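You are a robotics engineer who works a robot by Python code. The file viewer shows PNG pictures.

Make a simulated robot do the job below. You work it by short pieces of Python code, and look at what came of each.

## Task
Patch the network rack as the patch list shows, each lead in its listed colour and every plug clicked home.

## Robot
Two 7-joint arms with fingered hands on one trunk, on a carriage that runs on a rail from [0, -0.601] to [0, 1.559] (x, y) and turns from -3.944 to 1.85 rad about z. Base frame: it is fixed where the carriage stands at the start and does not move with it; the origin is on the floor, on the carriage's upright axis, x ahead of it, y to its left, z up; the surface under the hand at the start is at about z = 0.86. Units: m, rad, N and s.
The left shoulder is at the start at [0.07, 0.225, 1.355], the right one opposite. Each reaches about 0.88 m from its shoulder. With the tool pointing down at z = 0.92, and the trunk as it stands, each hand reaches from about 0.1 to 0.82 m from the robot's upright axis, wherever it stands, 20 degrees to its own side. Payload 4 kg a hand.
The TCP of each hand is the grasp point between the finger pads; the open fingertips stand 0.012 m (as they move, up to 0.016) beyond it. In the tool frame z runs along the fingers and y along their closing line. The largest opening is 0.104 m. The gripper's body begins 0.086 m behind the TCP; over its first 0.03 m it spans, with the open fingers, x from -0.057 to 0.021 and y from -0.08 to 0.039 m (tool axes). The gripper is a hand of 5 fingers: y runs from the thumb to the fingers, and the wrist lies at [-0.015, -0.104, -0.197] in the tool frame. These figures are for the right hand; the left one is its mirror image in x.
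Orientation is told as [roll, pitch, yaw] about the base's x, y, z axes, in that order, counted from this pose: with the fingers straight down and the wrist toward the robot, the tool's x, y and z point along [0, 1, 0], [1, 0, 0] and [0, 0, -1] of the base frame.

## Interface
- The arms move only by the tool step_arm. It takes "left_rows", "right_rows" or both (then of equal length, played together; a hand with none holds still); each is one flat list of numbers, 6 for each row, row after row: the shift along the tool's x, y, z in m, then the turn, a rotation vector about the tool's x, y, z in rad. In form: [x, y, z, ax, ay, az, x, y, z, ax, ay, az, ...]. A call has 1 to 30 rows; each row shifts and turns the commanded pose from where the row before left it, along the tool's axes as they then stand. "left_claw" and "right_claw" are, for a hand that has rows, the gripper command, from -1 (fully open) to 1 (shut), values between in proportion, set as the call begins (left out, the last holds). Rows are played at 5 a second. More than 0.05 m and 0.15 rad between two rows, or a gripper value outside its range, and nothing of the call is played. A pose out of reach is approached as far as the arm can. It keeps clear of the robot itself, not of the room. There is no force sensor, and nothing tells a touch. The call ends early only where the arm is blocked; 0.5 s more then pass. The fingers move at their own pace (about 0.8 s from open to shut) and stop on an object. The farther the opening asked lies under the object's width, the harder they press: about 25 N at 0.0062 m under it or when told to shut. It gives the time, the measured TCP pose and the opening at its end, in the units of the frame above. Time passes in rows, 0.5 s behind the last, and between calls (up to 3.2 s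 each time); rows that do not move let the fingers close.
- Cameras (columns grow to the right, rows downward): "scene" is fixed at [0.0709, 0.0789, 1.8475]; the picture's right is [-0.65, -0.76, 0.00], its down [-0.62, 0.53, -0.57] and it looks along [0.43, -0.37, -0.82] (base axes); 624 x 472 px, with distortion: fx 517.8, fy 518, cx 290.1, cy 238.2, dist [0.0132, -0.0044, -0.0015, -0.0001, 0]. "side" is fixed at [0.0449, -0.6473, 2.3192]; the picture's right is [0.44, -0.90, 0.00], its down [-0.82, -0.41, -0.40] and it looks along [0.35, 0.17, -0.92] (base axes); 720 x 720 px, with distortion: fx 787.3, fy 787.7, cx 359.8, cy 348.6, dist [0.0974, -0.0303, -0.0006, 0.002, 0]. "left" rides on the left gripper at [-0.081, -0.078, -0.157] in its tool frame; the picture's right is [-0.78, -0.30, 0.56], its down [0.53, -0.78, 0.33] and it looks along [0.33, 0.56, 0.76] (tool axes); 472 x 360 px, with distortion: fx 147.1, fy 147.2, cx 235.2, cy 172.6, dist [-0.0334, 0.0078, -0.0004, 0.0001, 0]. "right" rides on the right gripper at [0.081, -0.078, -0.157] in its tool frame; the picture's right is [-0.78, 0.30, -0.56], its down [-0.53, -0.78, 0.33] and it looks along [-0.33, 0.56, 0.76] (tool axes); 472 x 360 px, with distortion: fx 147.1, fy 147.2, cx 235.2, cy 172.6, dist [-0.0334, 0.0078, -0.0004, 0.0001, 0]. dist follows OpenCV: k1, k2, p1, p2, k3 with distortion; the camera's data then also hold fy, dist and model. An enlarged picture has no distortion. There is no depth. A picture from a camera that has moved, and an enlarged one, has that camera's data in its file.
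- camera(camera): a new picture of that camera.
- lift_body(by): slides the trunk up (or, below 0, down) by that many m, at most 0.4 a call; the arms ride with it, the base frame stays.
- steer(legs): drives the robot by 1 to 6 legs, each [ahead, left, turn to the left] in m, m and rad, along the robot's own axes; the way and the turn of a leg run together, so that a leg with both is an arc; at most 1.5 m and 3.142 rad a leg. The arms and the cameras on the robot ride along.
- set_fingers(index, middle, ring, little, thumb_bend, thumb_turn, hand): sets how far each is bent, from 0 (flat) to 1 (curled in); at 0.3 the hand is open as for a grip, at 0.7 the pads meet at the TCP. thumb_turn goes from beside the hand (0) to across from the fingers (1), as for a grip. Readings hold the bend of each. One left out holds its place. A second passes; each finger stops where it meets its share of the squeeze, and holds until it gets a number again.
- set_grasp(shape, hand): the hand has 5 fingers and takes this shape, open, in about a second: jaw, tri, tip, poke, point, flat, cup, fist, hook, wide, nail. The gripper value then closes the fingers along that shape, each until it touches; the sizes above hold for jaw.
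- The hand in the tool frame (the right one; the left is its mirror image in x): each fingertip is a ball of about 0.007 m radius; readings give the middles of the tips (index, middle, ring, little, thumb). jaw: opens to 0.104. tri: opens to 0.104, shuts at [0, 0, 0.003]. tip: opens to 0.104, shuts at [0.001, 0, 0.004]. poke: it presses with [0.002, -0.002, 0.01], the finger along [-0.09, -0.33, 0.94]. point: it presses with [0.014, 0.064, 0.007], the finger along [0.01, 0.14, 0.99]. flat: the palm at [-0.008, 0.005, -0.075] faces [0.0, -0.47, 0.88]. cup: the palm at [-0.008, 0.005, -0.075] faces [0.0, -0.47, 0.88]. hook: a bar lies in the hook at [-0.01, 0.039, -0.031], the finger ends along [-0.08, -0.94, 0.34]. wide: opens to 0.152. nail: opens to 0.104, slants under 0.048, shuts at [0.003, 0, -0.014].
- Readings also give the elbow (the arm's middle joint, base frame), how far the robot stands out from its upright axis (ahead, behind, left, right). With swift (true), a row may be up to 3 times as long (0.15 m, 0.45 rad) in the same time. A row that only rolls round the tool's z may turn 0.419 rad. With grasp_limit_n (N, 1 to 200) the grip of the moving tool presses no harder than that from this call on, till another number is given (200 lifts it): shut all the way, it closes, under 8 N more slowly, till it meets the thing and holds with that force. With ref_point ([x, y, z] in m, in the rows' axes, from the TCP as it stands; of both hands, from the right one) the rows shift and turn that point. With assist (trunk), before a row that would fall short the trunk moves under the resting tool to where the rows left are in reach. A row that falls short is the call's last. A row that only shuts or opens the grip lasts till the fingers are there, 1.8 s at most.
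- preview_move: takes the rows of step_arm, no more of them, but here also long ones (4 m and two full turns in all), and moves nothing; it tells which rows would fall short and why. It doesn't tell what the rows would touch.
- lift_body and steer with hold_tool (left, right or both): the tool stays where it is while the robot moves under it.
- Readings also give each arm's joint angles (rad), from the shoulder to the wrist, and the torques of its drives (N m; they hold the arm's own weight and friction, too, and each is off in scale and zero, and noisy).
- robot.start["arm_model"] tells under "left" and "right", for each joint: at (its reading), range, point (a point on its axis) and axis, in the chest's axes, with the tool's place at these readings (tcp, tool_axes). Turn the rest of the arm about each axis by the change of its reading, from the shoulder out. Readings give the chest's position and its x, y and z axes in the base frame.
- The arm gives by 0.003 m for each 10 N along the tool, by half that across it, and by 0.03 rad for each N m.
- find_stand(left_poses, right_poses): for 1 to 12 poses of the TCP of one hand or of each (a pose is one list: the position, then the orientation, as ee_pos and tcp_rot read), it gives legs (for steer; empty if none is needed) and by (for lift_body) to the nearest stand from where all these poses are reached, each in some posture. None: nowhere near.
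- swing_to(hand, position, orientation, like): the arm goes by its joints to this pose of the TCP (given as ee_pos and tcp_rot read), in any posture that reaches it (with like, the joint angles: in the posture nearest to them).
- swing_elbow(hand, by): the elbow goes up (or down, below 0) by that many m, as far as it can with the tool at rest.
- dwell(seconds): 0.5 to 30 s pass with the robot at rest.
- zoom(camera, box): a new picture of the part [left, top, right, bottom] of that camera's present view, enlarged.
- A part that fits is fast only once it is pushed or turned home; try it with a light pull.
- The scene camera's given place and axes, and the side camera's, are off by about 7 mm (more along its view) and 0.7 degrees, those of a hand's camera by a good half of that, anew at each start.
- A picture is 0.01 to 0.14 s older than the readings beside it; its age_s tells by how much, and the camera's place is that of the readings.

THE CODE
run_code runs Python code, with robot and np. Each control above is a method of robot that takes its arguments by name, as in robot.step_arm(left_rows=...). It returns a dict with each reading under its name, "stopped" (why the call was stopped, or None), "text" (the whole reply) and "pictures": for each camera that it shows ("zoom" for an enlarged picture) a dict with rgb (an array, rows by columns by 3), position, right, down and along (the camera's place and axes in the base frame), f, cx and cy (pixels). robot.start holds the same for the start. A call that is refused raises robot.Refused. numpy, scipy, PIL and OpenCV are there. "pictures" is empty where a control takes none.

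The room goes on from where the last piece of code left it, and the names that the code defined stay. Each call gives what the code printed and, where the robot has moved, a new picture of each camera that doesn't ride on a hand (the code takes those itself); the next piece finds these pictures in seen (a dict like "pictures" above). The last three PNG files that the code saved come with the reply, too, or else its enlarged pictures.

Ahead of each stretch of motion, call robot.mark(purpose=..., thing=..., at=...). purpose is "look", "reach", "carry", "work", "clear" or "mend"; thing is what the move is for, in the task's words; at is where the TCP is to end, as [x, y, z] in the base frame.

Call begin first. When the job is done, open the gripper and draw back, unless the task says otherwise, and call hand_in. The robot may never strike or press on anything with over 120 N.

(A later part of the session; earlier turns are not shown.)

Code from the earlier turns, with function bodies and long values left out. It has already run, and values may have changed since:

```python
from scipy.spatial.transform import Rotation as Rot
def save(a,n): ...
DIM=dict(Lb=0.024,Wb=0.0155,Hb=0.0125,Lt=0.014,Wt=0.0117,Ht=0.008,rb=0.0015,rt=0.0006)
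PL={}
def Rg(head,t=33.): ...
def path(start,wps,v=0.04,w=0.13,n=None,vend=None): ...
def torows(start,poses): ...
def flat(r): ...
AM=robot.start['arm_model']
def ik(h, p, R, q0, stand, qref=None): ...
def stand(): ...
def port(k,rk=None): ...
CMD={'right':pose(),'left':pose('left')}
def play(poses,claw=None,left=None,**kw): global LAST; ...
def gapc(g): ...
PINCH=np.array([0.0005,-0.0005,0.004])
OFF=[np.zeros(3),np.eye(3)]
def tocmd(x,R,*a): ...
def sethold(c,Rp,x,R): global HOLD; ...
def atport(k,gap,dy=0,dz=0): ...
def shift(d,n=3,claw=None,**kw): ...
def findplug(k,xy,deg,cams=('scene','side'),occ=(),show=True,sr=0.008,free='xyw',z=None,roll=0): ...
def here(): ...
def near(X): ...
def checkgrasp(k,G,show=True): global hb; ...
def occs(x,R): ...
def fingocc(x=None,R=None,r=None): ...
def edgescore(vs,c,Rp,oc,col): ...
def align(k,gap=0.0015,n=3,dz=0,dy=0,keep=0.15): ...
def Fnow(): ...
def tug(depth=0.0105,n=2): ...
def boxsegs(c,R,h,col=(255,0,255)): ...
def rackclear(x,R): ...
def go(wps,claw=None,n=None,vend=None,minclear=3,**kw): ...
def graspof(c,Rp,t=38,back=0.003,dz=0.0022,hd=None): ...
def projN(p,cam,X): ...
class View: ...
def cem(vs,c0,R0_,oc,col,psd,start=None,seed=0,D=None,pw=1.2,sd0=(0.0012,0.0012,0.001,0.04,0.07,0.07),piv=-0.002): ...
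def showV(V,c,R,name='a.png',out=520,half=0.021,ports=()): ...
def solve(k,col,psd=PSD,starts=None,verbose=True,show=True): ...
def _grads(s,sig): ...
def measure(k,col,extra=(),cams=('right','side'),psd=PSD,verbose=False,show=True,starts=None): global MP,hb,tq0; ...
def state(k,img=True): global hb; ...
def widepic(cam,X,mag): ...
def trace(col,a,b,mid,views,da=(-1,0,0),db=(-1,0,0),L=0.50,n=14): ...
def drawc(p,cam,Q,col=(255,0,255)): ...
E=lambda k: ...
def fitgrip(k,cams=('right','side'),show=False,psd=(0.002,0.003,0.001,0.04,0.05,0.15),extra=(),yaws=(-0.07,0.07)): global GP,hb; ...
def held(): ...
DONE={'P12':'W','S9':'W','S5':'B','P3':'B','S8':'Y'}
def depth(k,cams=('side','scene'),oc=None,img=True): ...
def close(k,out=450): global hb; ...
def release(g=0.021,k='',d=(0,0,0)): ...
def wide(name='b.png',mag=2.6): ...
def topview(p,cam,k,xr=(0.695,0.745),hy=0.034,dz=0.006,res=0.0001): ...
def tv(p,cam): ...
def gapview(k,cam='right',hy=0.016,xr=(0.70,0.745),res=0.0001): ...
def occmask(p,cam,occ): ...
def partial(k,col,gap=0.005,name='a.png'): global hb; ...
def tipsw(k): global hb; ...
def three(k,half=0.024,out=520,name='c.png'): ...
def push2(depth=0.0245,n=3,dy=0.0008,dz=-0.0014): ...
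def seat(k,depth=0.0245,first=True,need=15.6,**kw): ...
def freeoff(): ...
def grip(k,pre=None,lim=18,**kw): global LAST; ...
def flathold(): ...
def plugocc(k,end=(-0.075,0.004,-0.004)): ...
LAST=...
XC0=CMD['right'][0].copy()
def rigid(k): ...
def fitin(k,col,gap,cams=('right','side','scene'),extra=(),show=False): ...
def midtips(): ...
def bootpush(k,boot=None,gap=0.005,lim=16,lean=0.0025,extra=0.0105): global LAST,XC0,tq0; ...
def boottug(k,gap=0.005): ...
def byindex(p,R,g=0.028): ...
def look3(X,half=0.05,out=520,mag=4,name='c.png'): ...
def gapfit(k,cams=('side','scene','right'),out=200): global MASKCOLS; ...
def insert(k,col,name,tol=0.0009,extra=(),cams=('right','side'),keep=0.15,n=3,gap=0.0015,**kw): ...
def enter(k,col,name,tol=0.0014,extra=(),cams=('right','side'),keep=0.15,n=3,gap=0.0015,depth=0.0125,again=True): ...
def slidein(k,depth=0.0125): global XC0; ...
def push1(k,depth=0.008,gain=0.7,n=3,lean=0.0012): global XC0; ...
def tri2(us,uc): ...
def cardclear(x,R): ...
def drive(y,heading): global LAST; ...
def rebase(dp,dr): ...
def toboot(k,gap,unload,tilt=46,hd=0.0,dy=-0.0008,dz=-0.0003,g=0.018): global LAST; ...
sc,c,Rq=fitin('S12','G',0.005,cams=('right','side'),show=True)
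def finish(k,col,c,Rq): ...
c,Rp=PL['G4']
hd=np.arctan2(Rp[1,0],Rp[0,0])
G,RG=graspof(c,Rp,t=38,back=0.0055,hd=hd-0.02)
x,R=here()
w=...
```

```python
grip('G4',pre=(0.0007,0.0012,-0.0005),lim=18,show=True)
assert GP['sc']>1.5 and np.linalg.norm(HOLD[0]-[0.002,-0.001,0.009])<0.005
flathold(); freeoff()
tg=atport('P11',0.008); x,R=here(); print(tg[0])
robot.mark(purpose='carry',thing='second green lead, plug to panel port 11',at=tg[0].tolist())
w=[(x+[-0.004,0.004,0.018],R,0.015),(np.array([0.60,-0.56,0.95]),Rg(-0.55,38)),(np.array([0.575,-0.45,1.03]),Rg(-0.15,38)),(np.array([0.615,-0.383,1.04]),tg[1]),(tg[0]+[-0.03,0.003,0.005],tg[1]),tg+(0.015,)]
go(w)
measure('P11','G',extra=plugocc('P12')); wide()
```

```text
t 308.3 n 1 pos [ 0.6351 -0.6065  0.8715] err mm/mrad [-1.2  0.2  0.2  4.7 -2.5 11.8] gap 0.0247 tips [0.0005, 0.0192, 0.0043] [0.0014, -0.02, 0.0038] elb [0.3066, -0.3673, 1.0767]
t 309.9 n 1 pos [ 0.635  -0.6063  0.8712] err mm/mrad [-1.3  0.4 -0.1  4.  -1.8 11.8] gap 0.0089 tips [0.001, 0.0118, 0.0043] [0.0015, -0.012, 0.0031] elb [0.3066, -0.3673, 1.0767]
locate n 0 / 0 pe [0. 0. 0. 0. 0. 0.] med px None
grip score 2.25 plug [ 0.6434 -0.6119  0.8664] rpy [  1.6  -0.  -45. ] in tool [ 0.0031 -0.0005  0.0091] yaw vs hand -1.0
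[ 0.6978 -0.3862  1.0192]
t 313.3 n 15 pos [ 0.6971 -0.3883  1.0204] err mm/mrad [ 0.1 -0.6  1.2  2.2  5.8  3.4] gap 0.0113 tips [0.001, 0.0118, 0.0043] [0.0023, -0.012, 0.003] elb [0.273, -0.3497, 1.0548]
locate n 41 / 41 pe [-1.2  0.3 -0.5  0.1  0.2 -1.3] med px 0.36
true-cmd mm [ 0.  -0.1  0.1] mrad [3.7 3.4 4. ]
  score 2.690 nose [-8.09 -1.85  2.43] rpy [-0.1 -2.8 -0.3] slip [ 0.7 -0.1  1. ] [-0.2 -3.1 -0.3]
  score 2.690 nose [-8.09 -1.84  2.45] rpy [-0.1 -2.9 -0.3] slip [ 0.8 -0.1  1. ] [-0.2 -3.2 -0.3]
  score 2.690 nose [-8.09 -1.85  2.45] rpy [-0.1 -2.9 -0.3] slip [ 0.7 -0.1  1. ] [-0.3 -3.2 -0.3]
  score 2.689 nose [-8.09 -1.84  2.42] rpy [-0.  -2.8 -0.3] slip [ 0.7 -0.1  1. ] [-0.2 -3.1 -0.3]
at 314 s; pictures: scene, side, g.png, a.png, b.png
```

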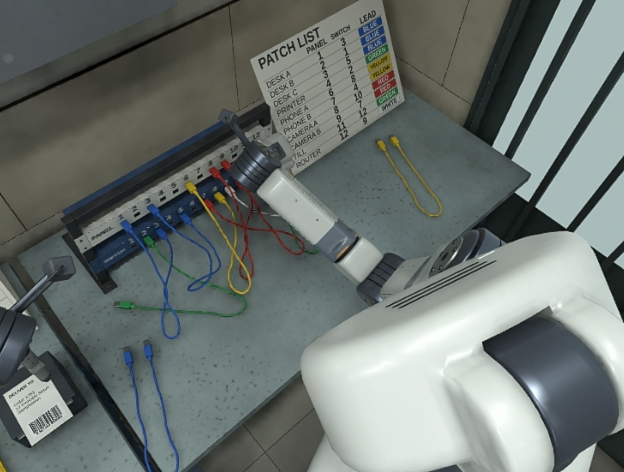

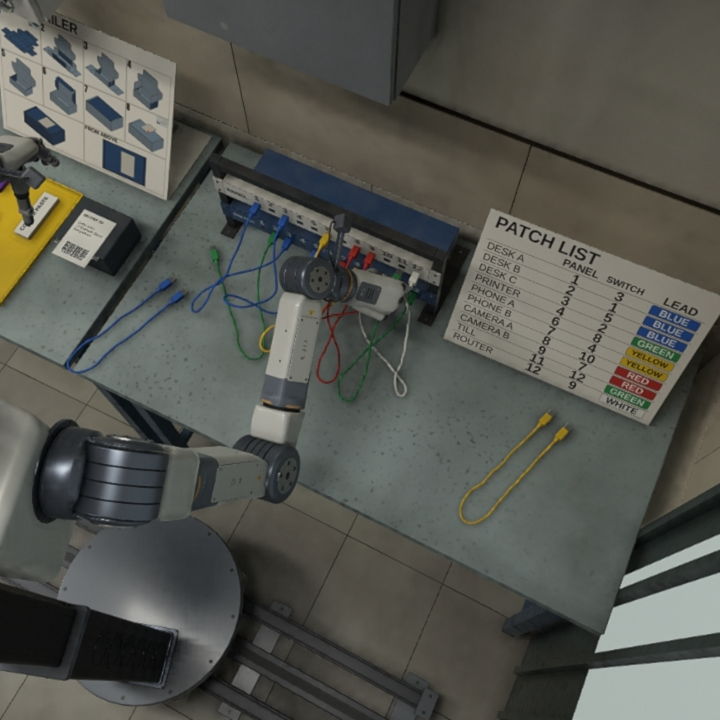

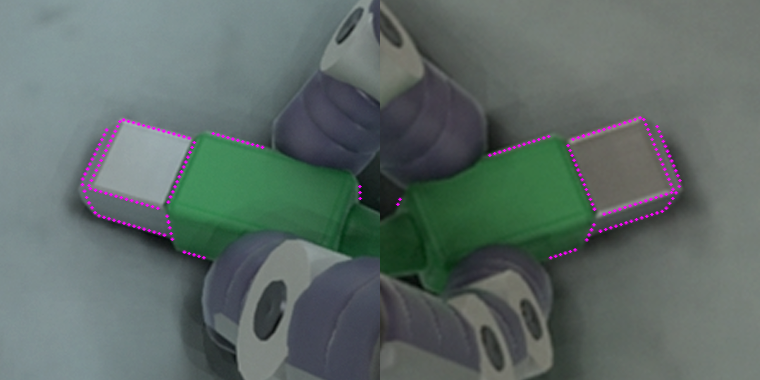

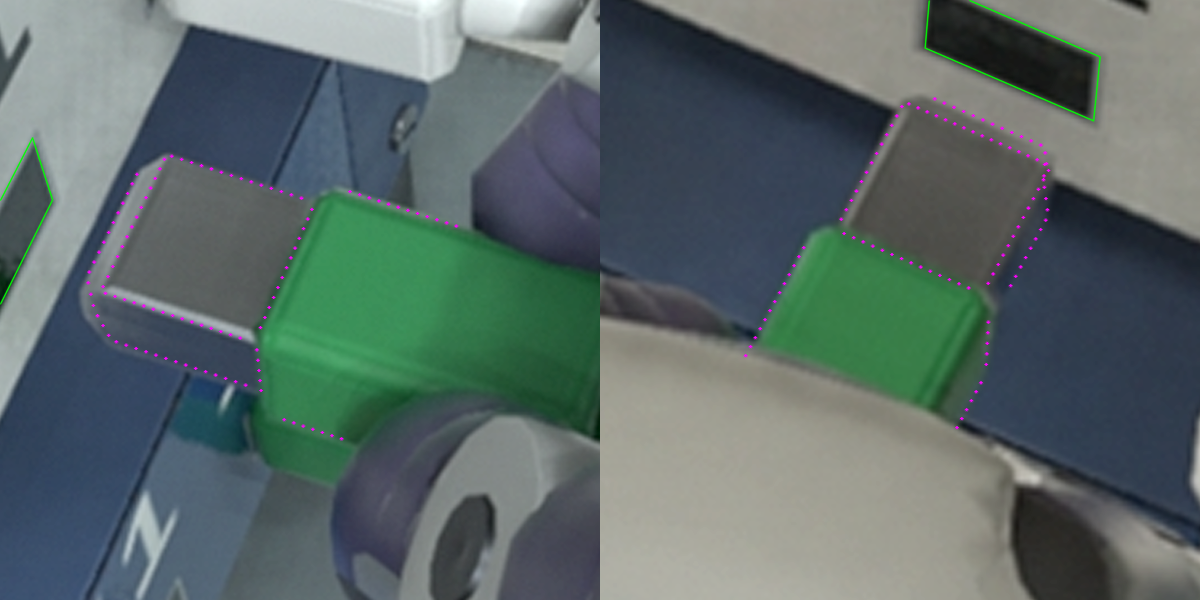

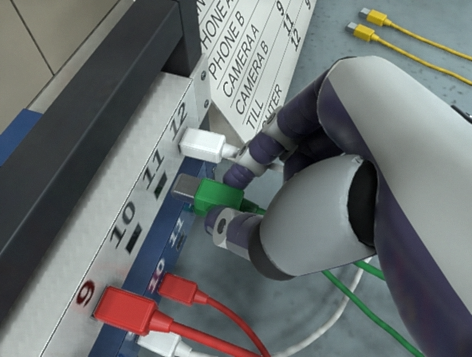

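```python
import inspect
wide()
print(LAST['text'][:1500])
```

```text
clock: 313.3
left_ee_pos: [0.5016, 0.179, 1.1998]
left_tcp_rot: [0.0, 0.0, 0.298]
left_finger_gap: 0.1034
left_shape: jaw
left_bend: [0.3, 0.3, 0.3, 0.3, 0.3, 0.97]
left_fingertips: [[-0.0063, 0.0574, 0.0027], [0.011, 0.0599, 0.0038], [0.0277, 0.0596, -0.0004], [0.0423, 0.0569, -0.0192], [0.0, -0.0587, 0.002]]
left_joint angles: [1.426, 0.63, -1.269, 1.969, 0.923, -1.618, 1.225]
left_joint torques: [16.32, 0.23, 3.5, 0.84, -0.56, 0.18, 0.1]
left_elbow: [0.2197, 0.4167, 1.3157]
right_ee_pos: [0.6971, -0.3883, 1.0204]
right_tcp_rot: [0.621, 0.003, -1.552]
right_finger_gap: 0.0113
right_shape: tip
right_bend: [0.66, 1.0, 1.0, 1.0, 0.66, 1.0]
right_fingertips: [[0.001, 0.0118, 0.0043], [-0.0088, -0.0019, -0.0591], [-0.0253, -0.0038, -0.065], [-0.0374, -0.0061, -0.0713], [0.0023, -0.012, 0.003]]
right_joint angles: [0.3, 0.346, 0.091, 1.676, -0.428, -1.548, 1.847]
right_joint torques: [11.71, 8.7, 3.74, 7.25, -1.05, 0.64, 0.04]
right_elbow: [0.273, -0.3497, 1.0548]
right joints allow a turn about the tool's z of: [3.316, -6.283]
trunk travel left (down, up): [-0.85, 0.09]
robot x, y, heading: [0.0014, -0.0803, 0.299]
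stands out: [0.666, 0.338, 1.813, 0.746]
chest position: [-0.0008, -0.0786, 1.3541]
chest axes: [[0.956, 0.2934, -0.0002], [-0.2934, 0.956, 0.0], [0.0002, 0.0, 1.0]]
at 314 s; pictures: b.png
```

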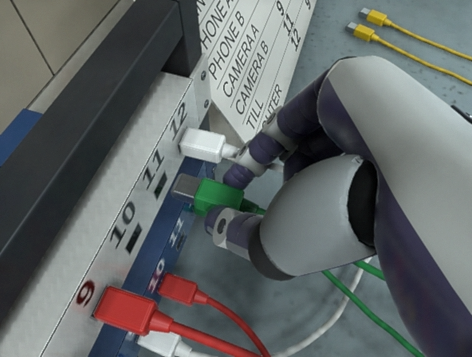

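```python
MASKCOLS=''
enter('P11','G','green',extra=plugocc('P12'))
```

```text
t 315.0 n 3 pos [ 0.703  -0.3855  1.0194] err mm/mrad [-0.8  0.5  1.2  6.2  0.1  5.2] gap 0.011 tips [0.001, 0.0118, 0.0043] [0.0023, -0.012, 0.003] elb [0.2845, -0.3499, 1.0608]
locate n 37 / 37 pe [-0.9 -0.2  0.1 -1.   1.  -0.1] med px 0.31
true-cmd mm [-0.  -0.4  0.7] mrad [ 6.5 -1.5  6.1]
  score 2.322 nose [-1.33  0.19  0.4 ] rpy [ 3.2 -0.8  1.3] slip [ 0.2 -0.2 -0.4] [ 3.1 -0.1  1.2]
  score 2.322 nose [-1.34  0.21  0.42] rpy [ 3.2 -0.8  1.3] slip [ 0.2 -0.2 -0.4] [ 3.  -0.1  1.2]
t 316.5 n 4 pos [ 0.7128 -0.3862  1.0193] err mm/mrad [-4.8 -1.1  2.2  7.2  0.1  4.2] gap 0.0115 tips [0.0031, 0.012, 0.0045] [0.0009, -0.0108, 0.0036] elb [0.2957, -0.3452, 1.0649]
entered [ 6.8 -0.7  0.2]
index-port [-19.2 -12.6   2.5] thumb-port [-22.   10.1   2.3] mid [-20.6  -1.2   2.4] F [10.6  2.2 -1.3]
at 318 s; pictures: scene, side, a.png, c.png
```

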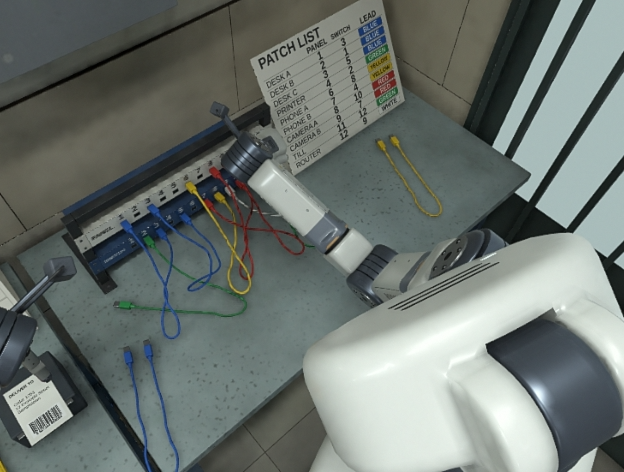

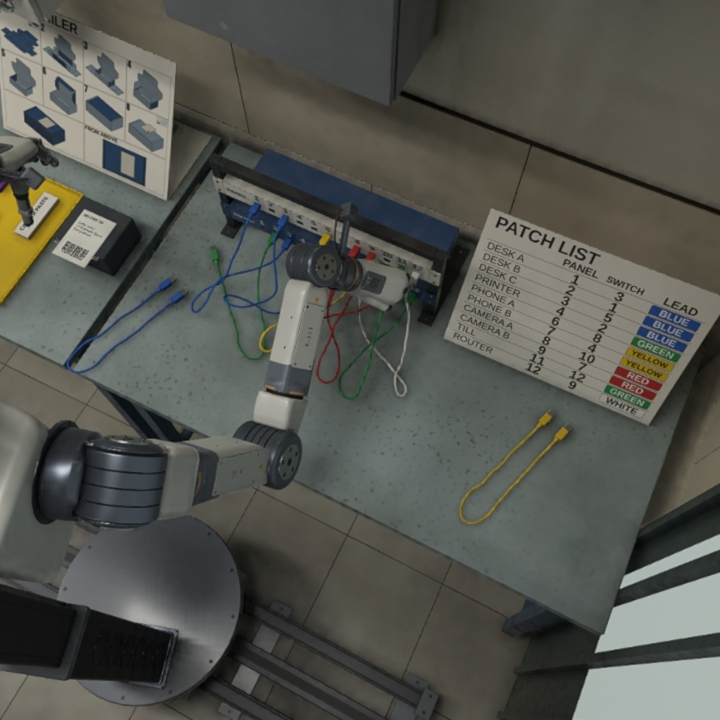

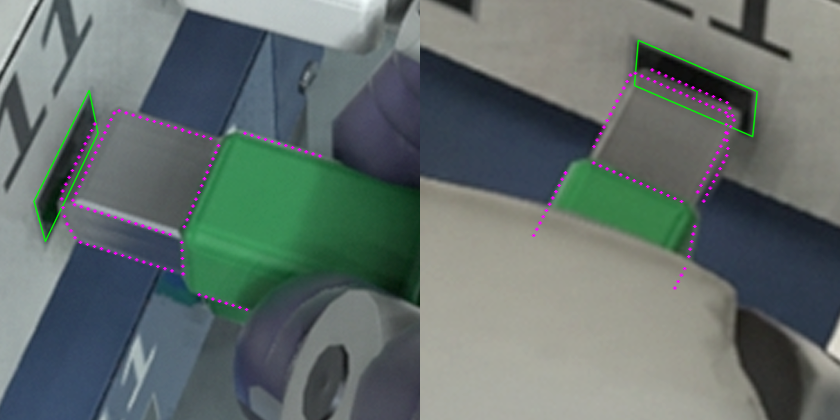

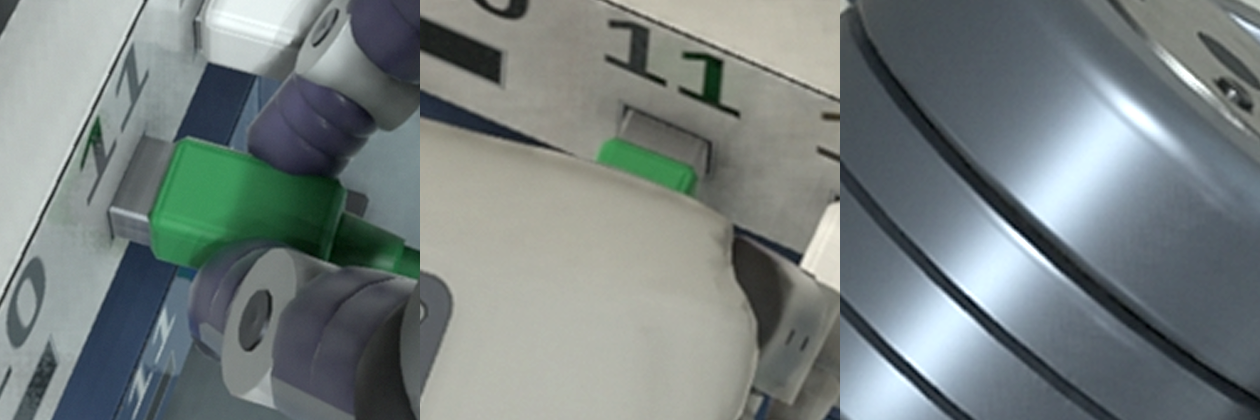

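```python
robot.mark(purpose='work',thing='press green plug home in panel port 11',at=(port('P11')+[-0.037,0,0.002]).tolist())
toboot('P11',0.0053,unload=XC0+[0.008,0,-0.0003],tilt=48,dy=-0.001,dz=-0.001)
sc,c,Rq=fitin('P11','G',0.0053,cams=('right','side'),show=True)
```

```text
t 318.7 n 3 pos [ 0.712  -0.387   1.0183] err mm/mrad [-1.1 -0.9  0.7  6.2 -2.9  6.1] gap 0.0186 tips [0.002, 0.0151, 0.003] [0.0017, -0.0143, 0.0025] elb [0.2935, -0.3435, 1.062]
t 320.0 n 4 pos [ 0.6983 -0.3883  1.0168] err mm/mrad [-0.9  0.3  1.8 -0.   0.8  9.8] gap 0.0182 tips [0.0013, 0.0161, 0.0045] [0.0004, -0.017, 0.0029] elb [0.2404, -0.3547, 1.0397]
index-port [-36.1 -18.6  -0. ] thumb-port [-38.1  14.5   0.4] mid [-37.1  -2.1   0.2] F [ 0.1 -0.1  0.4]
score 3.04 gap 5.0 rpy [ 0.4 -1.8  0.2] boot-port [-36.4   0.1  -0.8]
at 320 s; pictures: scene, side, a.png
```

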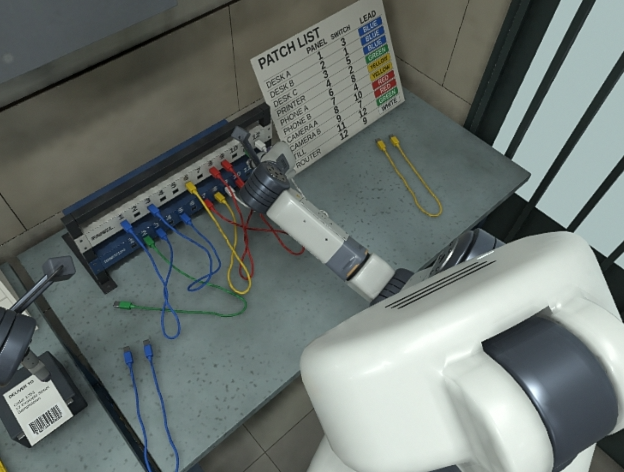

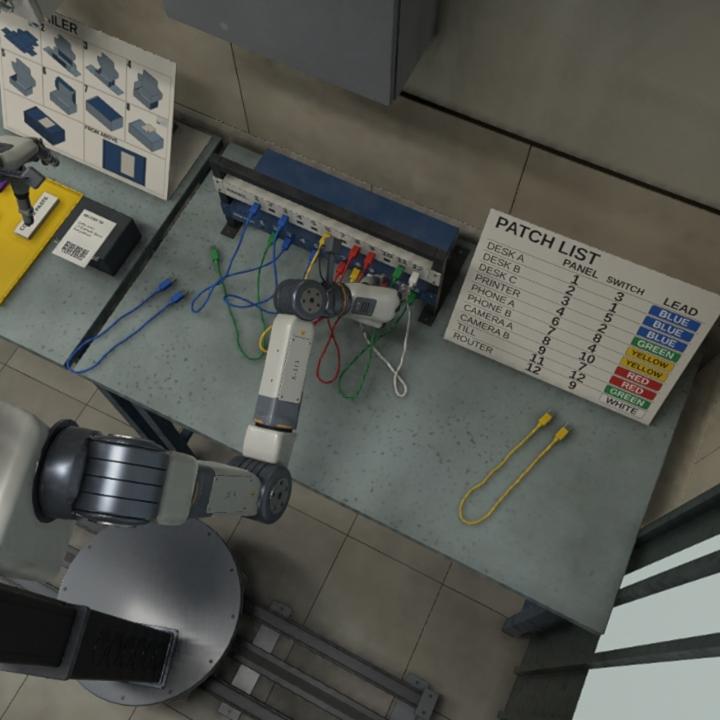

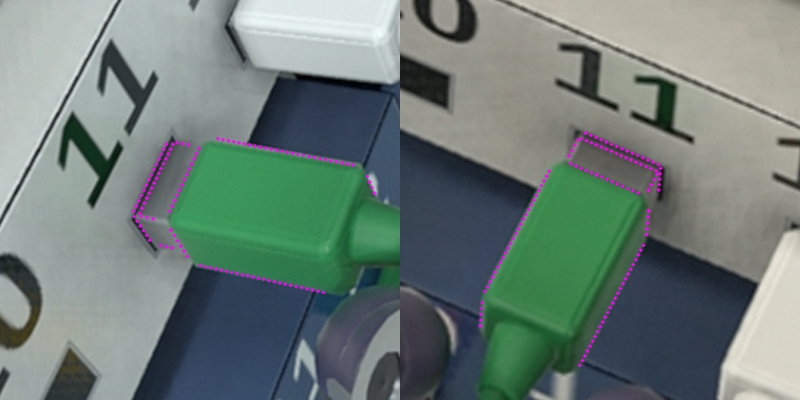

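```python
finish('P11','G',c,Rq)
```

```text
adjust [ 0.   0.  -0.9]
t 322.2 n 1 pos [ 0.698  -0.388   1.0165] err mm/mrad [-1.2  0.6  1.5 -0.   0.8  9.8] gap 0.0 tips [0.001, 0.0052, 0.0042] [0.0001, -0.01, 0.0032] elb [0.2403, -0.3525, 1.0427]
index-port [-36.8  -7.5  -0.4] thumb-port [-38.3   7.7  -0.4] mid [-37.6   0.1  -0.4] F [0. 0. 0.]
t 323.5 n 4 pos [ 0.7059 -0.3891  1.017 ] err mm/mrad [-8.7 -2.9  3.4  1.   7.8  3.8] gap 0.0 tips [0.001, 0.0061, 0.0051] [-0.0039, -0.0089, 0.0034] elb [0.2519, -0.3498, 1.0438]
index-port [-28.3  -8.6  -0.7] thumb-port [-32.9   6.4  -3.2] mid [-30.6  -1.1  -1.9] F [22.5  2.1 -2.1]
t 324.8 n 2 pos [ 0.703  -0.3867  1.0168] err mm/mrad [ 2.6  2.   1.4 -0.  -0.2  9.8] gap 0.0 tips [0.0017, 0.0054, 0.0046] [-0.0015, -0.0102, 0.0029] elb [0.2451, -0.3539, 1.0407]
index-port [-31.5  -7.1   0.5] thumb-port [-35.    8.4  -0.8] mid [-33.2   0.7  -0.2] F [-9.5  0.5 -0.1]
at 325 s; pictures: scene, side, c.png, s.png
```

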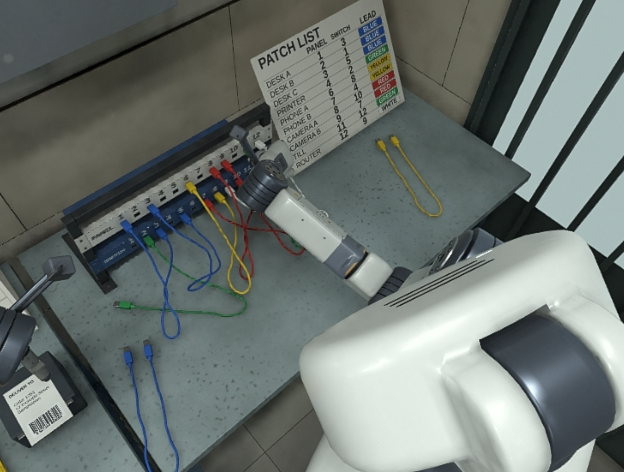

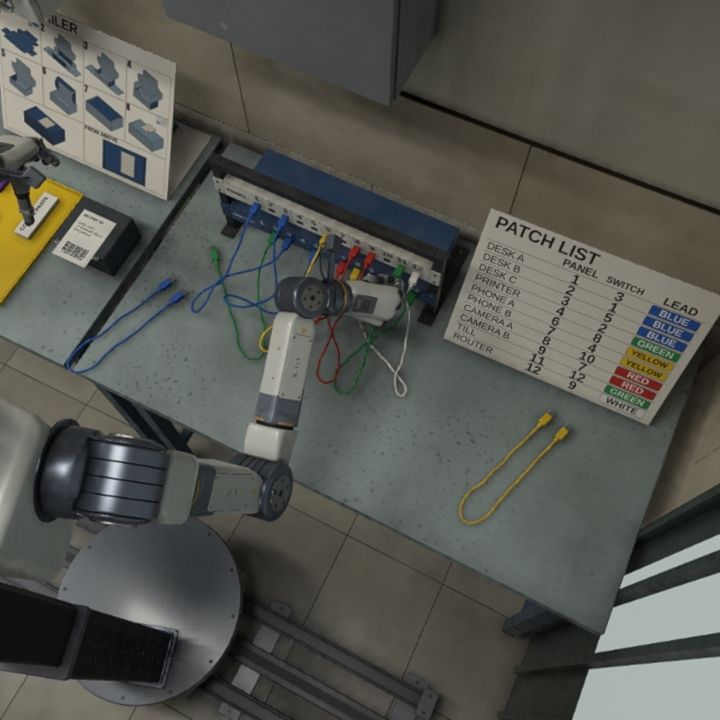

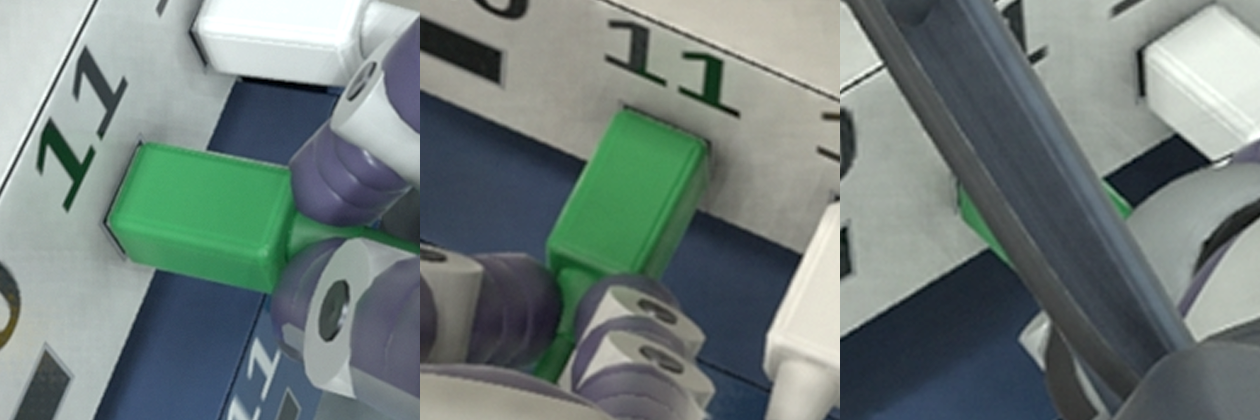

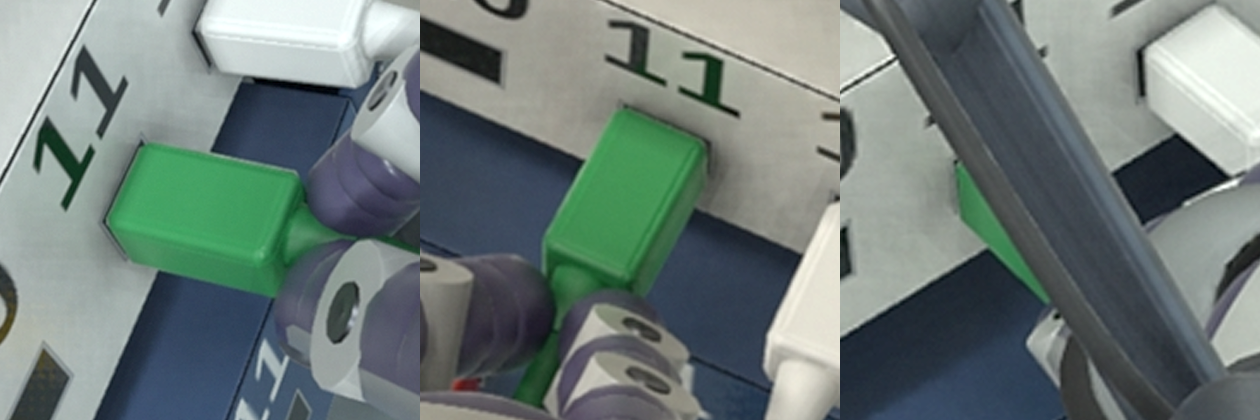

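```python
ims=[findplug('Y3',(0.635,-0.7452),-18.8,show=False),findplug('Y4',(0.622,-0.7832),-18.8,show=False)]
save(np.vstack(ims),'p.png')
print([ (j['range']) for j in robot.start['arm_model']['right']['joints']] if 'joints' in robot.start['arm_model']['right'] else robot.start['arm_model']['right'].keys())
```

```text
Y3 score 0.93 [ 0.635  -0.7452  0.8658] rpy [  0.    0.  -18.7] [77, 73] 0.071
Y4 score 0.93 [ 0.6219 -0.7831  0.8658] rpy [  0.    0.  -18.9] [80, 78] 0.073
dict_keys(['at', 'range', 'point', 'axis', 'slides', 'tcp', 'tool_axes'])
at 325 s; pictures: p.png
```

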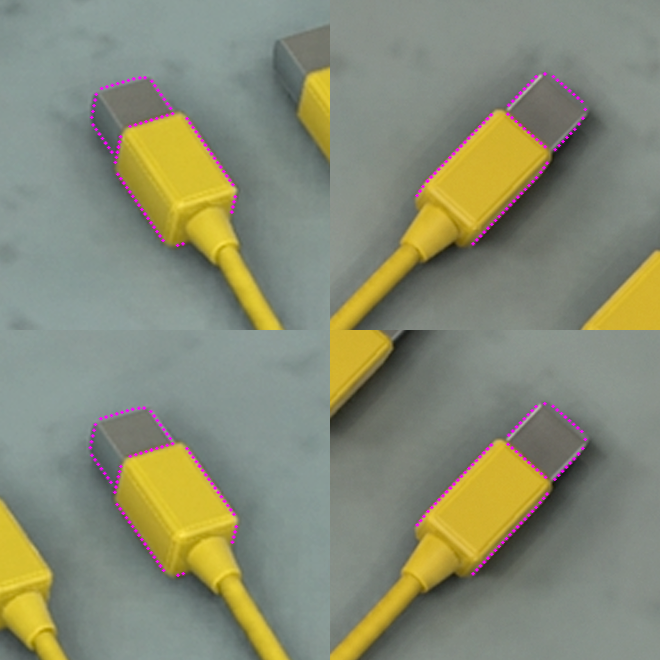

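```python
print(AM['right']['range'])
q0=np.array(LAST['right_joint angles'])
G3=graspof(*PL['Y3'],t=38,back=0.0055)
def tp(k,t,dx): 
    R=Rg(0,t); return port(k)+[dx,0,0]-R@PINCH,R
T={'Y3':G3,'drag':(np.array([0.45,-0.45,0.95]),Rg(0.2,38)),'drag2':(np.array([0.47,-0.20,0.95]),Rg(0.2,38)),'S4':tp('S4',38,-0.02),'S4b':tp('S4',48,-0.033),'P7':tp('P7',38,-0.02),'P7b':tp('P7',48,-0.033)}
for hd in(-70,-90):
    T['Y4 %d'%hd]=(np.array([0.43,-0.40,0.87]),Rg(np.radians(hd),38))
for st in [stand(),(0.0,0.3,1.356),(0.102,0.298,1.356),(0.0,0.5,1.356),(0.1,0.5,1.356),(0.1,0.7,1.356),(0.2,0.5,1.356)]:
    print(st)
    for k,(p,R) in T.items():
        q,e,m,el=ik('right',p,R,q0,st); print('   ',k,'err %.4f margin %.2f'%(e,m),np.round(q,2),np.round(el,2))
```

```text
[[-1.15192, 2.96706], [-0.40143, 2.56563], [-2.56563, 2.56563], [0.03491, 2.51327], [-2.86234, 2.86234], [-2.00713, 2.00713], [-3.00197, 3.00197]]
(-0.0803, 0.299, 1.3556)
    Y3 err 0.0000 margin 0.81 [ 0.27  0.54  0.72  0.85 -0.51 -0.77  1.9 ] [ 0.27 -0.43  1.08]
    drag err 0.0000 margin 0.27 [-0.63  0.17  0.43  2.24 -0.27 -1.07  1.81] [-0.02 -0.39  1.08]
    drag2 err 0.0000 margin 0.37 [-0.28  0.05 -0.34  2.14 -0.89 -1.56  2.1 ] [ 0.07 -0.31  1.02]
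    S4 err 0.0000 margin 0.44 [ 0.5   0.04 -0.29  1.19 -0.71 -1.53  2.33] [ 0.31 -0.23  1.07]
    S4b err 0.0000 margin 0.43 [ 0.39  0.03 -0.3   1.28 -0.85 -1.44  2.47] [ 0.28 -0.24  1.05]
    P7 err 0.0000 margin 0.44 [ 0.44  0.08 -0.03  1.54 -0.72 -1.57  1.96] [ 0.3  -0.25  1.06]
    P7b err 0.0000 margin 0.52 [ 0.32  0.12 -0.1   1.63 -0.76 -1.48  2.14] [ 0.26 -0.28  1.04]
    Y4 -70 err 0.0039 margin 0.00 [ 0.24 -0.4   0.72  1.6  -1.34 -1.67  2.63] [ 0.18 -0.13  1.05]
    Y4 -90 err 0.0299 margin 0.00 [ 0.64 -0.4   1.24  1.43 -1.63 -1.6   2.83] [ 0.29 -0.11  1.1 ]
(0.0, 0.3, 1.356)
    Y3 err 0.0029 margin 0.09 [ 0.57  0.85  0.32  0.12 -0.47 -0.42  2.14] [ 0.34 -0.4   1.18]
    drag err 0.0000 margin 0.39 [-0.58  0.14  0.71  2.12 -0.   -0.94  1.53] [-0.01 -0.3   1.07]
    drag2 err 0.0000 margin 0.28 [-0.39  0.17 -0.14  2.23 -0.72 -1.45  2.07] [ 0.04 -0.28  1.04]
    S4 err 0.0000 margin 0.53 [ 0.4   0.13 -0.15  1.33 -0.67 -1.45  2.21] [ 0.29 -0.19  1.05]
    S4b err 0.0000 margin 0.52 [ 0.29  0.12 -0.16  1.41 -0.8  -1.34  2.37] [ 0.25 -0.2   1.04]
    P7 err 0.0000 margin 0.52 [ 0.37  0.18  0.1   1.59 -0.62 -1.49  1.86] [ 0.29 -0.21  1.05]
    P7b err 0.0000 margin 0.62 [ 0.24  0.21  0.06  1.69 -0.64 -1.38  2.05] [ 0.25 -0.23  1.04]
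    Y4 -70 err 0.0000 margin 0.04 [ 0.37 -0.36  1.02  1.6  -1.39 -1.44  2.48] [ 0.22 -0.06  1.06]
    Y4 -90 err 0.0000 margin 0.10 [ 0.7  -0.3   1.39  1.4  -1.66 -1.47  2.71] [ 0.31 -0.05  1.11]
(0.102, 0.298, 1.356)
    Y3 err 0.0846 margin 0.30 [ 0.31  0.94  0.16  0.33  0.18 -0.49  1.85] [ 0.29 -0.33  1.17]
    drag err 0.0000 margin 0.59 [-0.45  0.19  0.99  1.9   0.32 -0.88  1.13] [ 0.03 -0.21  1.05]
    drag2 err 0.0000 margin 0.26 [-0.53  0.24  0.18  2.25 -0.46 -1.26  1.98] [ 0.01 -0.22  1.06]
    S4 err 0.0000 margin 0.65 [ 0.31  0.24  0.02  1.41 -0.58 -1.34  2.08] [ 0.27 -0.14  1.05]
    S4b err 0.0000 margin 0.62 [ 0.19  0.22  0.03  1.49 -0.69 -1.2   2.24] [ 0.23 -0.14  1.03]
    P7 err 0.0000 margin 0.63 [ 0.32  0.32  0.25  1.58 -0.45 -1.38  1.76] [ 0.28 -0.17  1.06]
    P7b err 0.0000 margin 0.72 [ 0.18  0.32  0.25  1.67 -0.48 -1.24  1.94] [ 0.24 -0.18  1.04]
    Y4 -70 err 0.0000 margin 0.26 [ 0.34 -0.14  1.08  1.51 -1.25 -1.4   2.37] [ 0.24 -0.03  1.04]
    Y4 -90 err 0.0000 margin 0.33 [ 0.68 -0.07  1.42  1.28 -1.6  -1.42  2.61] [ 0.34 -0.03  1.09]
(0.0, 0.5, 1.356)
    Y3 err 0.0015 margin 0.09 [ 0.23  0.97  0.62  0.12 -0.29 -0.37  2.05] [ 0.36 -0.39  1.18]
    drag err 0.0000 margin 0.36 [-0.65 -0.04  0.99  2.12  0.15 -0.86  1.39] [-0.   -0.26  1.08]
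    drag2 err 0.0000 margin 0.20 [-0.58  0.14  0.06  2.31 -0.68 -1.42  2.15] [ 0.04 -0.29  1.06]
    S4 err 0.0000 margin 0.56 [ 0.23  0.16  0.15  1.51 -0.71 -1.43  2.11] [ 0.28 -0.17  1.03]
    S4b err 0.0000 margin 0.55 [ 0.12  0.15  0.12  1.58 -0.8  -1.32  2.3 ] [ 0.25 -0.18  1.03]
    P7 err 0.0000 margin 0.55 [ 0.24  0.18  0.42  1.74 -0.63 -1.46  1.75] [ 0.29 -0.18  1.04]
    P7b err 0.0000 margin 0.62 [ 0.09  0.21  0.36  1.83 -0.62 -1.35  1.97] [ 0.25 -0.21  1.03]
    Y4 -70 err 0.0000 margin 0.08 [ 0.46 -0.32  1.39  1.69 -1.4  -1.29  2.38] [ 0.26 -0.01  1.06]
    Y4 -90 err 0.0000 margin 0.23 [ 0.74 -0.18  1.66  1.51 -1.66 -1.36  2.62] [ 0.35 -0.02  1.11]
(0.1, 0.5, 1.356)
    Y3 err 0.0963 margin 0.02 [ 0.05  1.07 -1.04  0.05  1.65 -0.27  1.92] [ 0.32 -0.31  1.18]
    drag err 0.0000 margin 0.45 [-0.45  0.05  1.33  1.87  0.47 -0.89  0.9 ] [ 0.06 -0.16  1.05]
    drag2 err 0.0000 margin 0.21 [-0.71  0.09  0.43  2.3  -0.41 -1.15  1.98] [ 0.01 -0.2   1.09]
    S4 err 0.0000 margin 0.65 [ 0.14  0.25  0.33  1.56 -0.58 -1.31  1.99] [ 0.27 -0.11  1.03]
    S4b err 0.0000 margin 0.62 [ 0.02  0.22  0.33  1.62 -0.67 -1.17  2.18] [ 0.23 -0.12  1.03]
    P7 err 0.0000 margin 0.66 [ 0.17  0.3   0.61  1.7  -0.45 -1.35  1.64] [ 0.29 -0.13  1.04]
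    P7b err 0.0000 margin 0.69 [ 0.03  0.29  0.59  1.79 -0.44 -1.2   1.84] [ 0.24 -0.15  1.03]
    Y4 -70 err 0.0000 margin 0.31 [ 0.45 -0.09  1.5   1.58 -1.31 -1.21  2.24] [0.29 0.02 1.05]
    Y4 -90 err 0.0000 margin 0.47 [ 0.68  0.06  1.7   1.36 -1.61 -1.3   2.52] [0.38 0.   1.09]
(0.1, 0.7, 1.356)
    Y3 err 0.0871 margin 0.19 [-0.49  1.13 -0.76  0.23  1.64 -0.19  2.23] [ 0.35 -0.3   1.21]
    drag err 0.0000 margin 0.39 [-0.36 -0.01  1.71  1.79  0.6  -0.95  0.62] [ 0.12 -0.12  1.04]
    drag2 err 0.0000 margin 0.20 [-0.8  -0.13  0.69  2.31 -0.32 -1.01  1.93] [-0.   -0.15  1.11]
    S4 err 0.0000 margin 0.62 [ 0.    0.22  0.66  1.66 -0.55 -1.26  1.9 ] [ 0.27 -0.08  1.03]
    S4b err 0.0000 margin 0.57 [-0.11  0.17  0.63  1.71 -0.62 -1.11  2.11] [ 0.23 -0.09  1.02]
    P7 err 0.0000 margin 0.67 [ 0.1   0.27  0.97  1.77 -0.42 -1.29  1.49] [ 0.3  -0.08  1.03]
    P7b err 0.0000 margin 0.62 [-0.06  0.22  0.95  1.84 -0.38 -1.14  1.7 ] [ 0.25 -0.1   1.03]
    Y4 -70 err 0.0000 margin 0.46 [ 0.54  0.06  1.89  1.59 -1.35 -1.02  2.12] [0.35 0.05 1.06]
    Y4 -90 err 0.0000 margin 0.56 [ 0.58  0.22  1.88  1.38 -1.53 -1.28  2.44] [0.39 0.01 1.08]
(0.2, 0.5, 1.356)
    Y3 err 0.2044 margin 0.04 [-0.16  1.05 -0.65  0.07  1.69 -0.3   1.66] [ 0.3  -0.22  1.18]
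    drag err 0.0000 margin 0.66 [-0.34  0.26  1.55  1.54  0.63 -0.92  0.56] [ 0.13 -0.11  1.05]
    drag2 err 0.0000 margin 0.33 [-0.68  0.02  0.79  2.18 -0.07 -0.94  1.64] [ 0.   -0.08  1.08]
    S4 err 0.0000 margin 0.74 [ 0.08  0.34  0.53  1.51 -0.44 -1.17  1.86] [ 0.26 -0.05  1.04]
    S4b err 0.0000 margin 0.66 [-0.02  0.26  0.56  1.58 -0.52 -0.99  2.01] [ 0.23 -0.05  1.03]
    P7 err 0.0000 margin 0.78 [ 0.12  0.44  0.77  1.57 -0.27 -1.23  1.54] [ 0.29 -0.08  1.06]
    P7b err 0.0000 margin 0.76 [ 0.02  0.36  0.82  1.65 -0.27 -1.05  1.65] [ 0.25 -0.07  1.04]
    Y4 -70 err 0.0000 margin 0.56 [ 0.44  0.16  1.61  1.36 -1.28 -1.11  2.17] [0.33 0.04 1.05]
    Y4 -90 err 0.0000 margin 0.50 [ 0.57  0.33  1.69  1.1  -1.52 -1.31  2.5 ] [0.38 0.   1.09]
at 325 s; pictures: none, as the robot has not moved
```

```python
print(DIM)
release(0.016,'in panel port 11',d=(0.003,0,0))
freeoff()
G,RG=graspof(*PL['Y3'],t=38,back=0.0055)
x,R=here()
robot.mark(purpose='reach',thing='yellow lead plug',at=G.tolist())
wps=[(x+[-0.016,0,0.028],Rg(0,47),0.02),(np.array([0.645,-0.47,1.065]),Rg(-0.1,42)),(np.array([0.612,-0.68,0.975]),Rg(-0.29,38)),(G+[-0.006,0.002,0.03],RG,0.03),(G,RG,0.012)]
ps=path(CMD['right'],[tocmd(*w) for w in wps]); print(len(ps),min(cardclear(*p) for p in ps),min(rackclear(*p) for p in ps))
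pv=robot.preview_move(right_rows=flat(torows(CMD['right'],ps)))['text']; print(pv)
assert pv.startswith('every row')
play(ps[:5]); play(ps[5:],claw=gapc(0.028)) if False else None
```

```text
{'Lb': 0.0238, 'Wb': 0.014, 'Hb': 0.012, 'Lt': 0.0131, 'Wt': 0.0118, 'Ht': 0.0082, 'rb': 0.0018, 'rt': 0.0006, 'Ln': 0.0017, 'cn': 0.0012}
t 326.2 n 1 pos [ 0.7026 -0.3874  1.0174] err mm/mrad [-0.8  1.3  2.  -0.  -0.2  9.8] gap 0.0178 tips [0.0016, 0.0156, 0.0038] [-0.0001, -0.0162, 0.0026] elb [0.2467, -0.3539, 1.0449]
18 65.7 (29.9, 0)
every row is in reach
right fingertips at the last pose, as now bent (base frame): [[0.626, -0.76, 0.868], [0.595, -0.729, 0.902], [0.579, -0.72, 0.898], [0.567, -0.715, 0.897], [0.635, -0.729, 0.868]]
t 327.9 n 5 pos [ 0.644  -0.4698  1.0689] err mm/mrad [ 0.   2.6  3.9 -0.9 -1.2  8.7] gap 0.0168 tips [0.0009, 0.0144, 0.0033] [-0.0001, -0.0162, 0.0026] elb [0.2338, -0.393, 1.054]
at 328 s; pictures: scene, side
```

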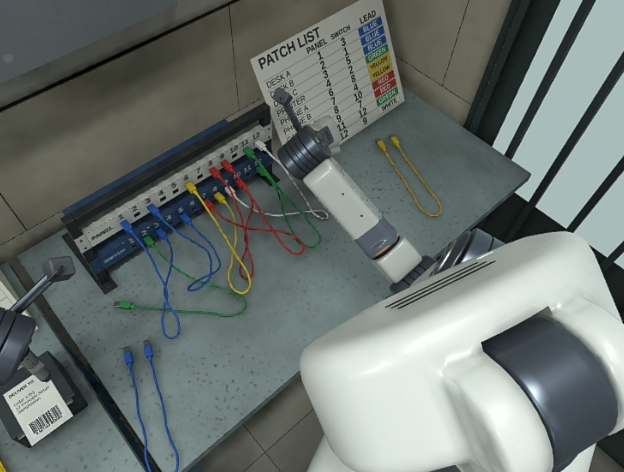

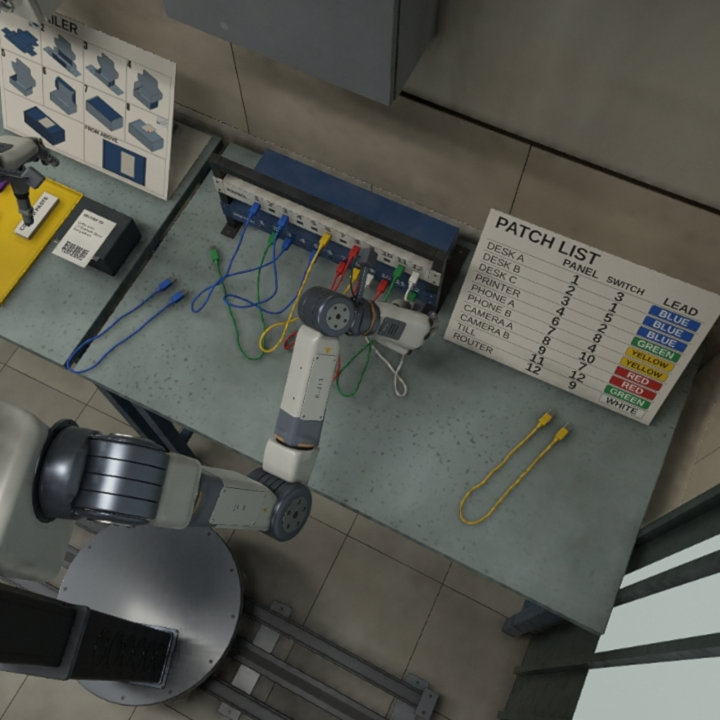

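```python
play(ps[5:],claw=gapc(0.026))
x,R=checkgrasp('Y3',G)
```

```text
t 331.5 n 13 pos [ 0.6296 -0.7429  0.8723] err mm/mrad [ 3.5  1.6  1.5  3.  -2.4 12.7] gap 0.0272 tips [-0.0003, 0.0196, 0.0039] [0.0006, -0.0203, 0.0026] elb [0.2669, -0.4513, 1.0946]
locate n 0 / 0 pe [0. 0. 0. 0. 0. 0.] med px None
true-cmd mm [1.7 0.3 1.1] mrad [ 2.1 -3.4  9.9]
true-target mm [ 0.9 -1.2  1.1]
at 331 s; pictures: scene, side, a.png
```

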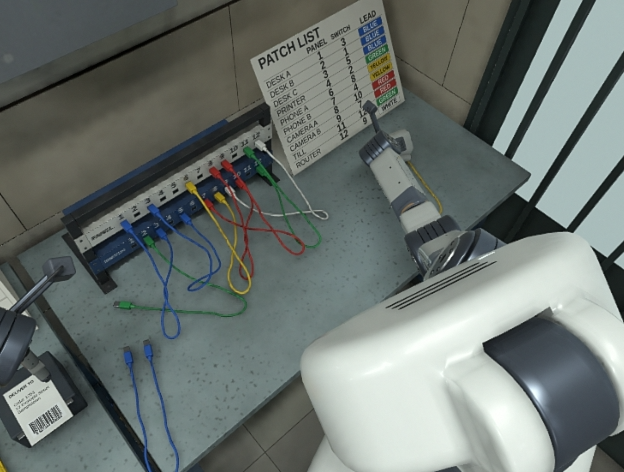

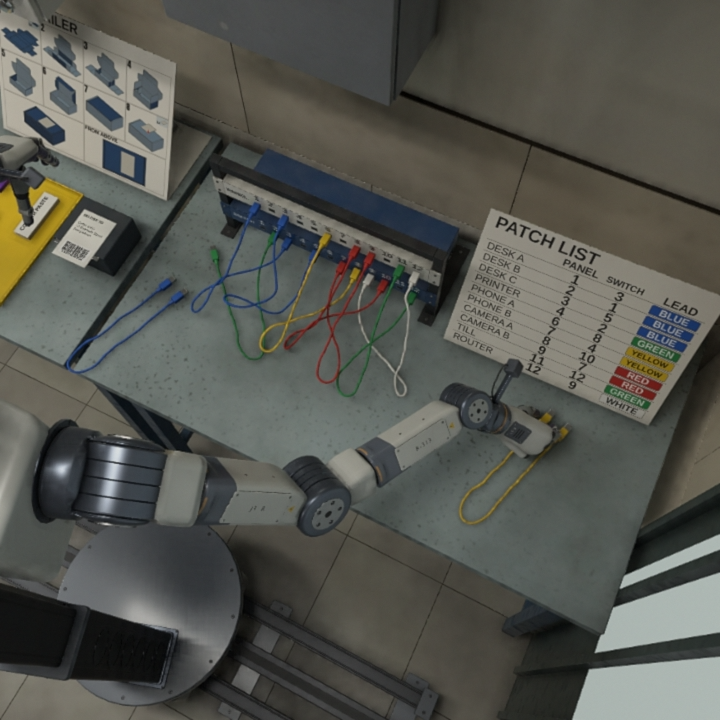

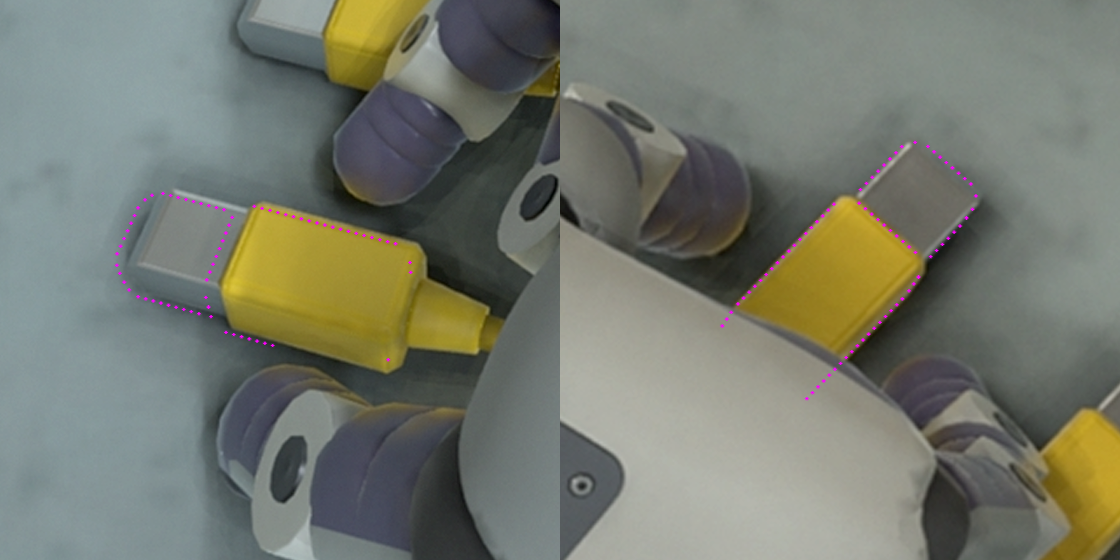

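```python
u=PL['Y3'][1][:,0]
x,R=grip('Y3',pre=-0.003*u+[0,0.0005,-0.001],lim=18,show=True)
```

```text
t 332.1 n 1 pos [ 0.6255 -0.7416  0.8727] err mm/mrad [ 2.2  1.4  2.9  1.4 -4.  10.7] gap 0.0246 tips [-0.0003, 0.0196, 0.0039] [0.0007, -0.0214, 0.0041] elb [0.2605, -0.4463, 1.0939]
t 332.9 n 1 pos [ 0.6254 -0.7416  0.8721] err mm/mrad [ 2.1  1.4  2.3  4.6 -4.  12.7] gap 0.0112 tips [-0.0007, 0.0127, 0.0041] [0.0009, -0.0139, 0.0031] elb [0.2592, -0.4524, 1.0931]
settled 0.009 [0.003, 0.0106, 0.0032] [0.0022, -0.0122, 0.0031]
locate n 0 / 0 pe [0. 0. 0. 0. 0. 0.] med px None
grip score 2.15 plug [ 0.6359 -0.7428  0.8635] rpy [  0.7  -0.5 -16.2] in tool [ 0.004  -0.0005  0.0118] yaw vs hand 2.1
at 333 s; pictures: scene, side, g.png
```

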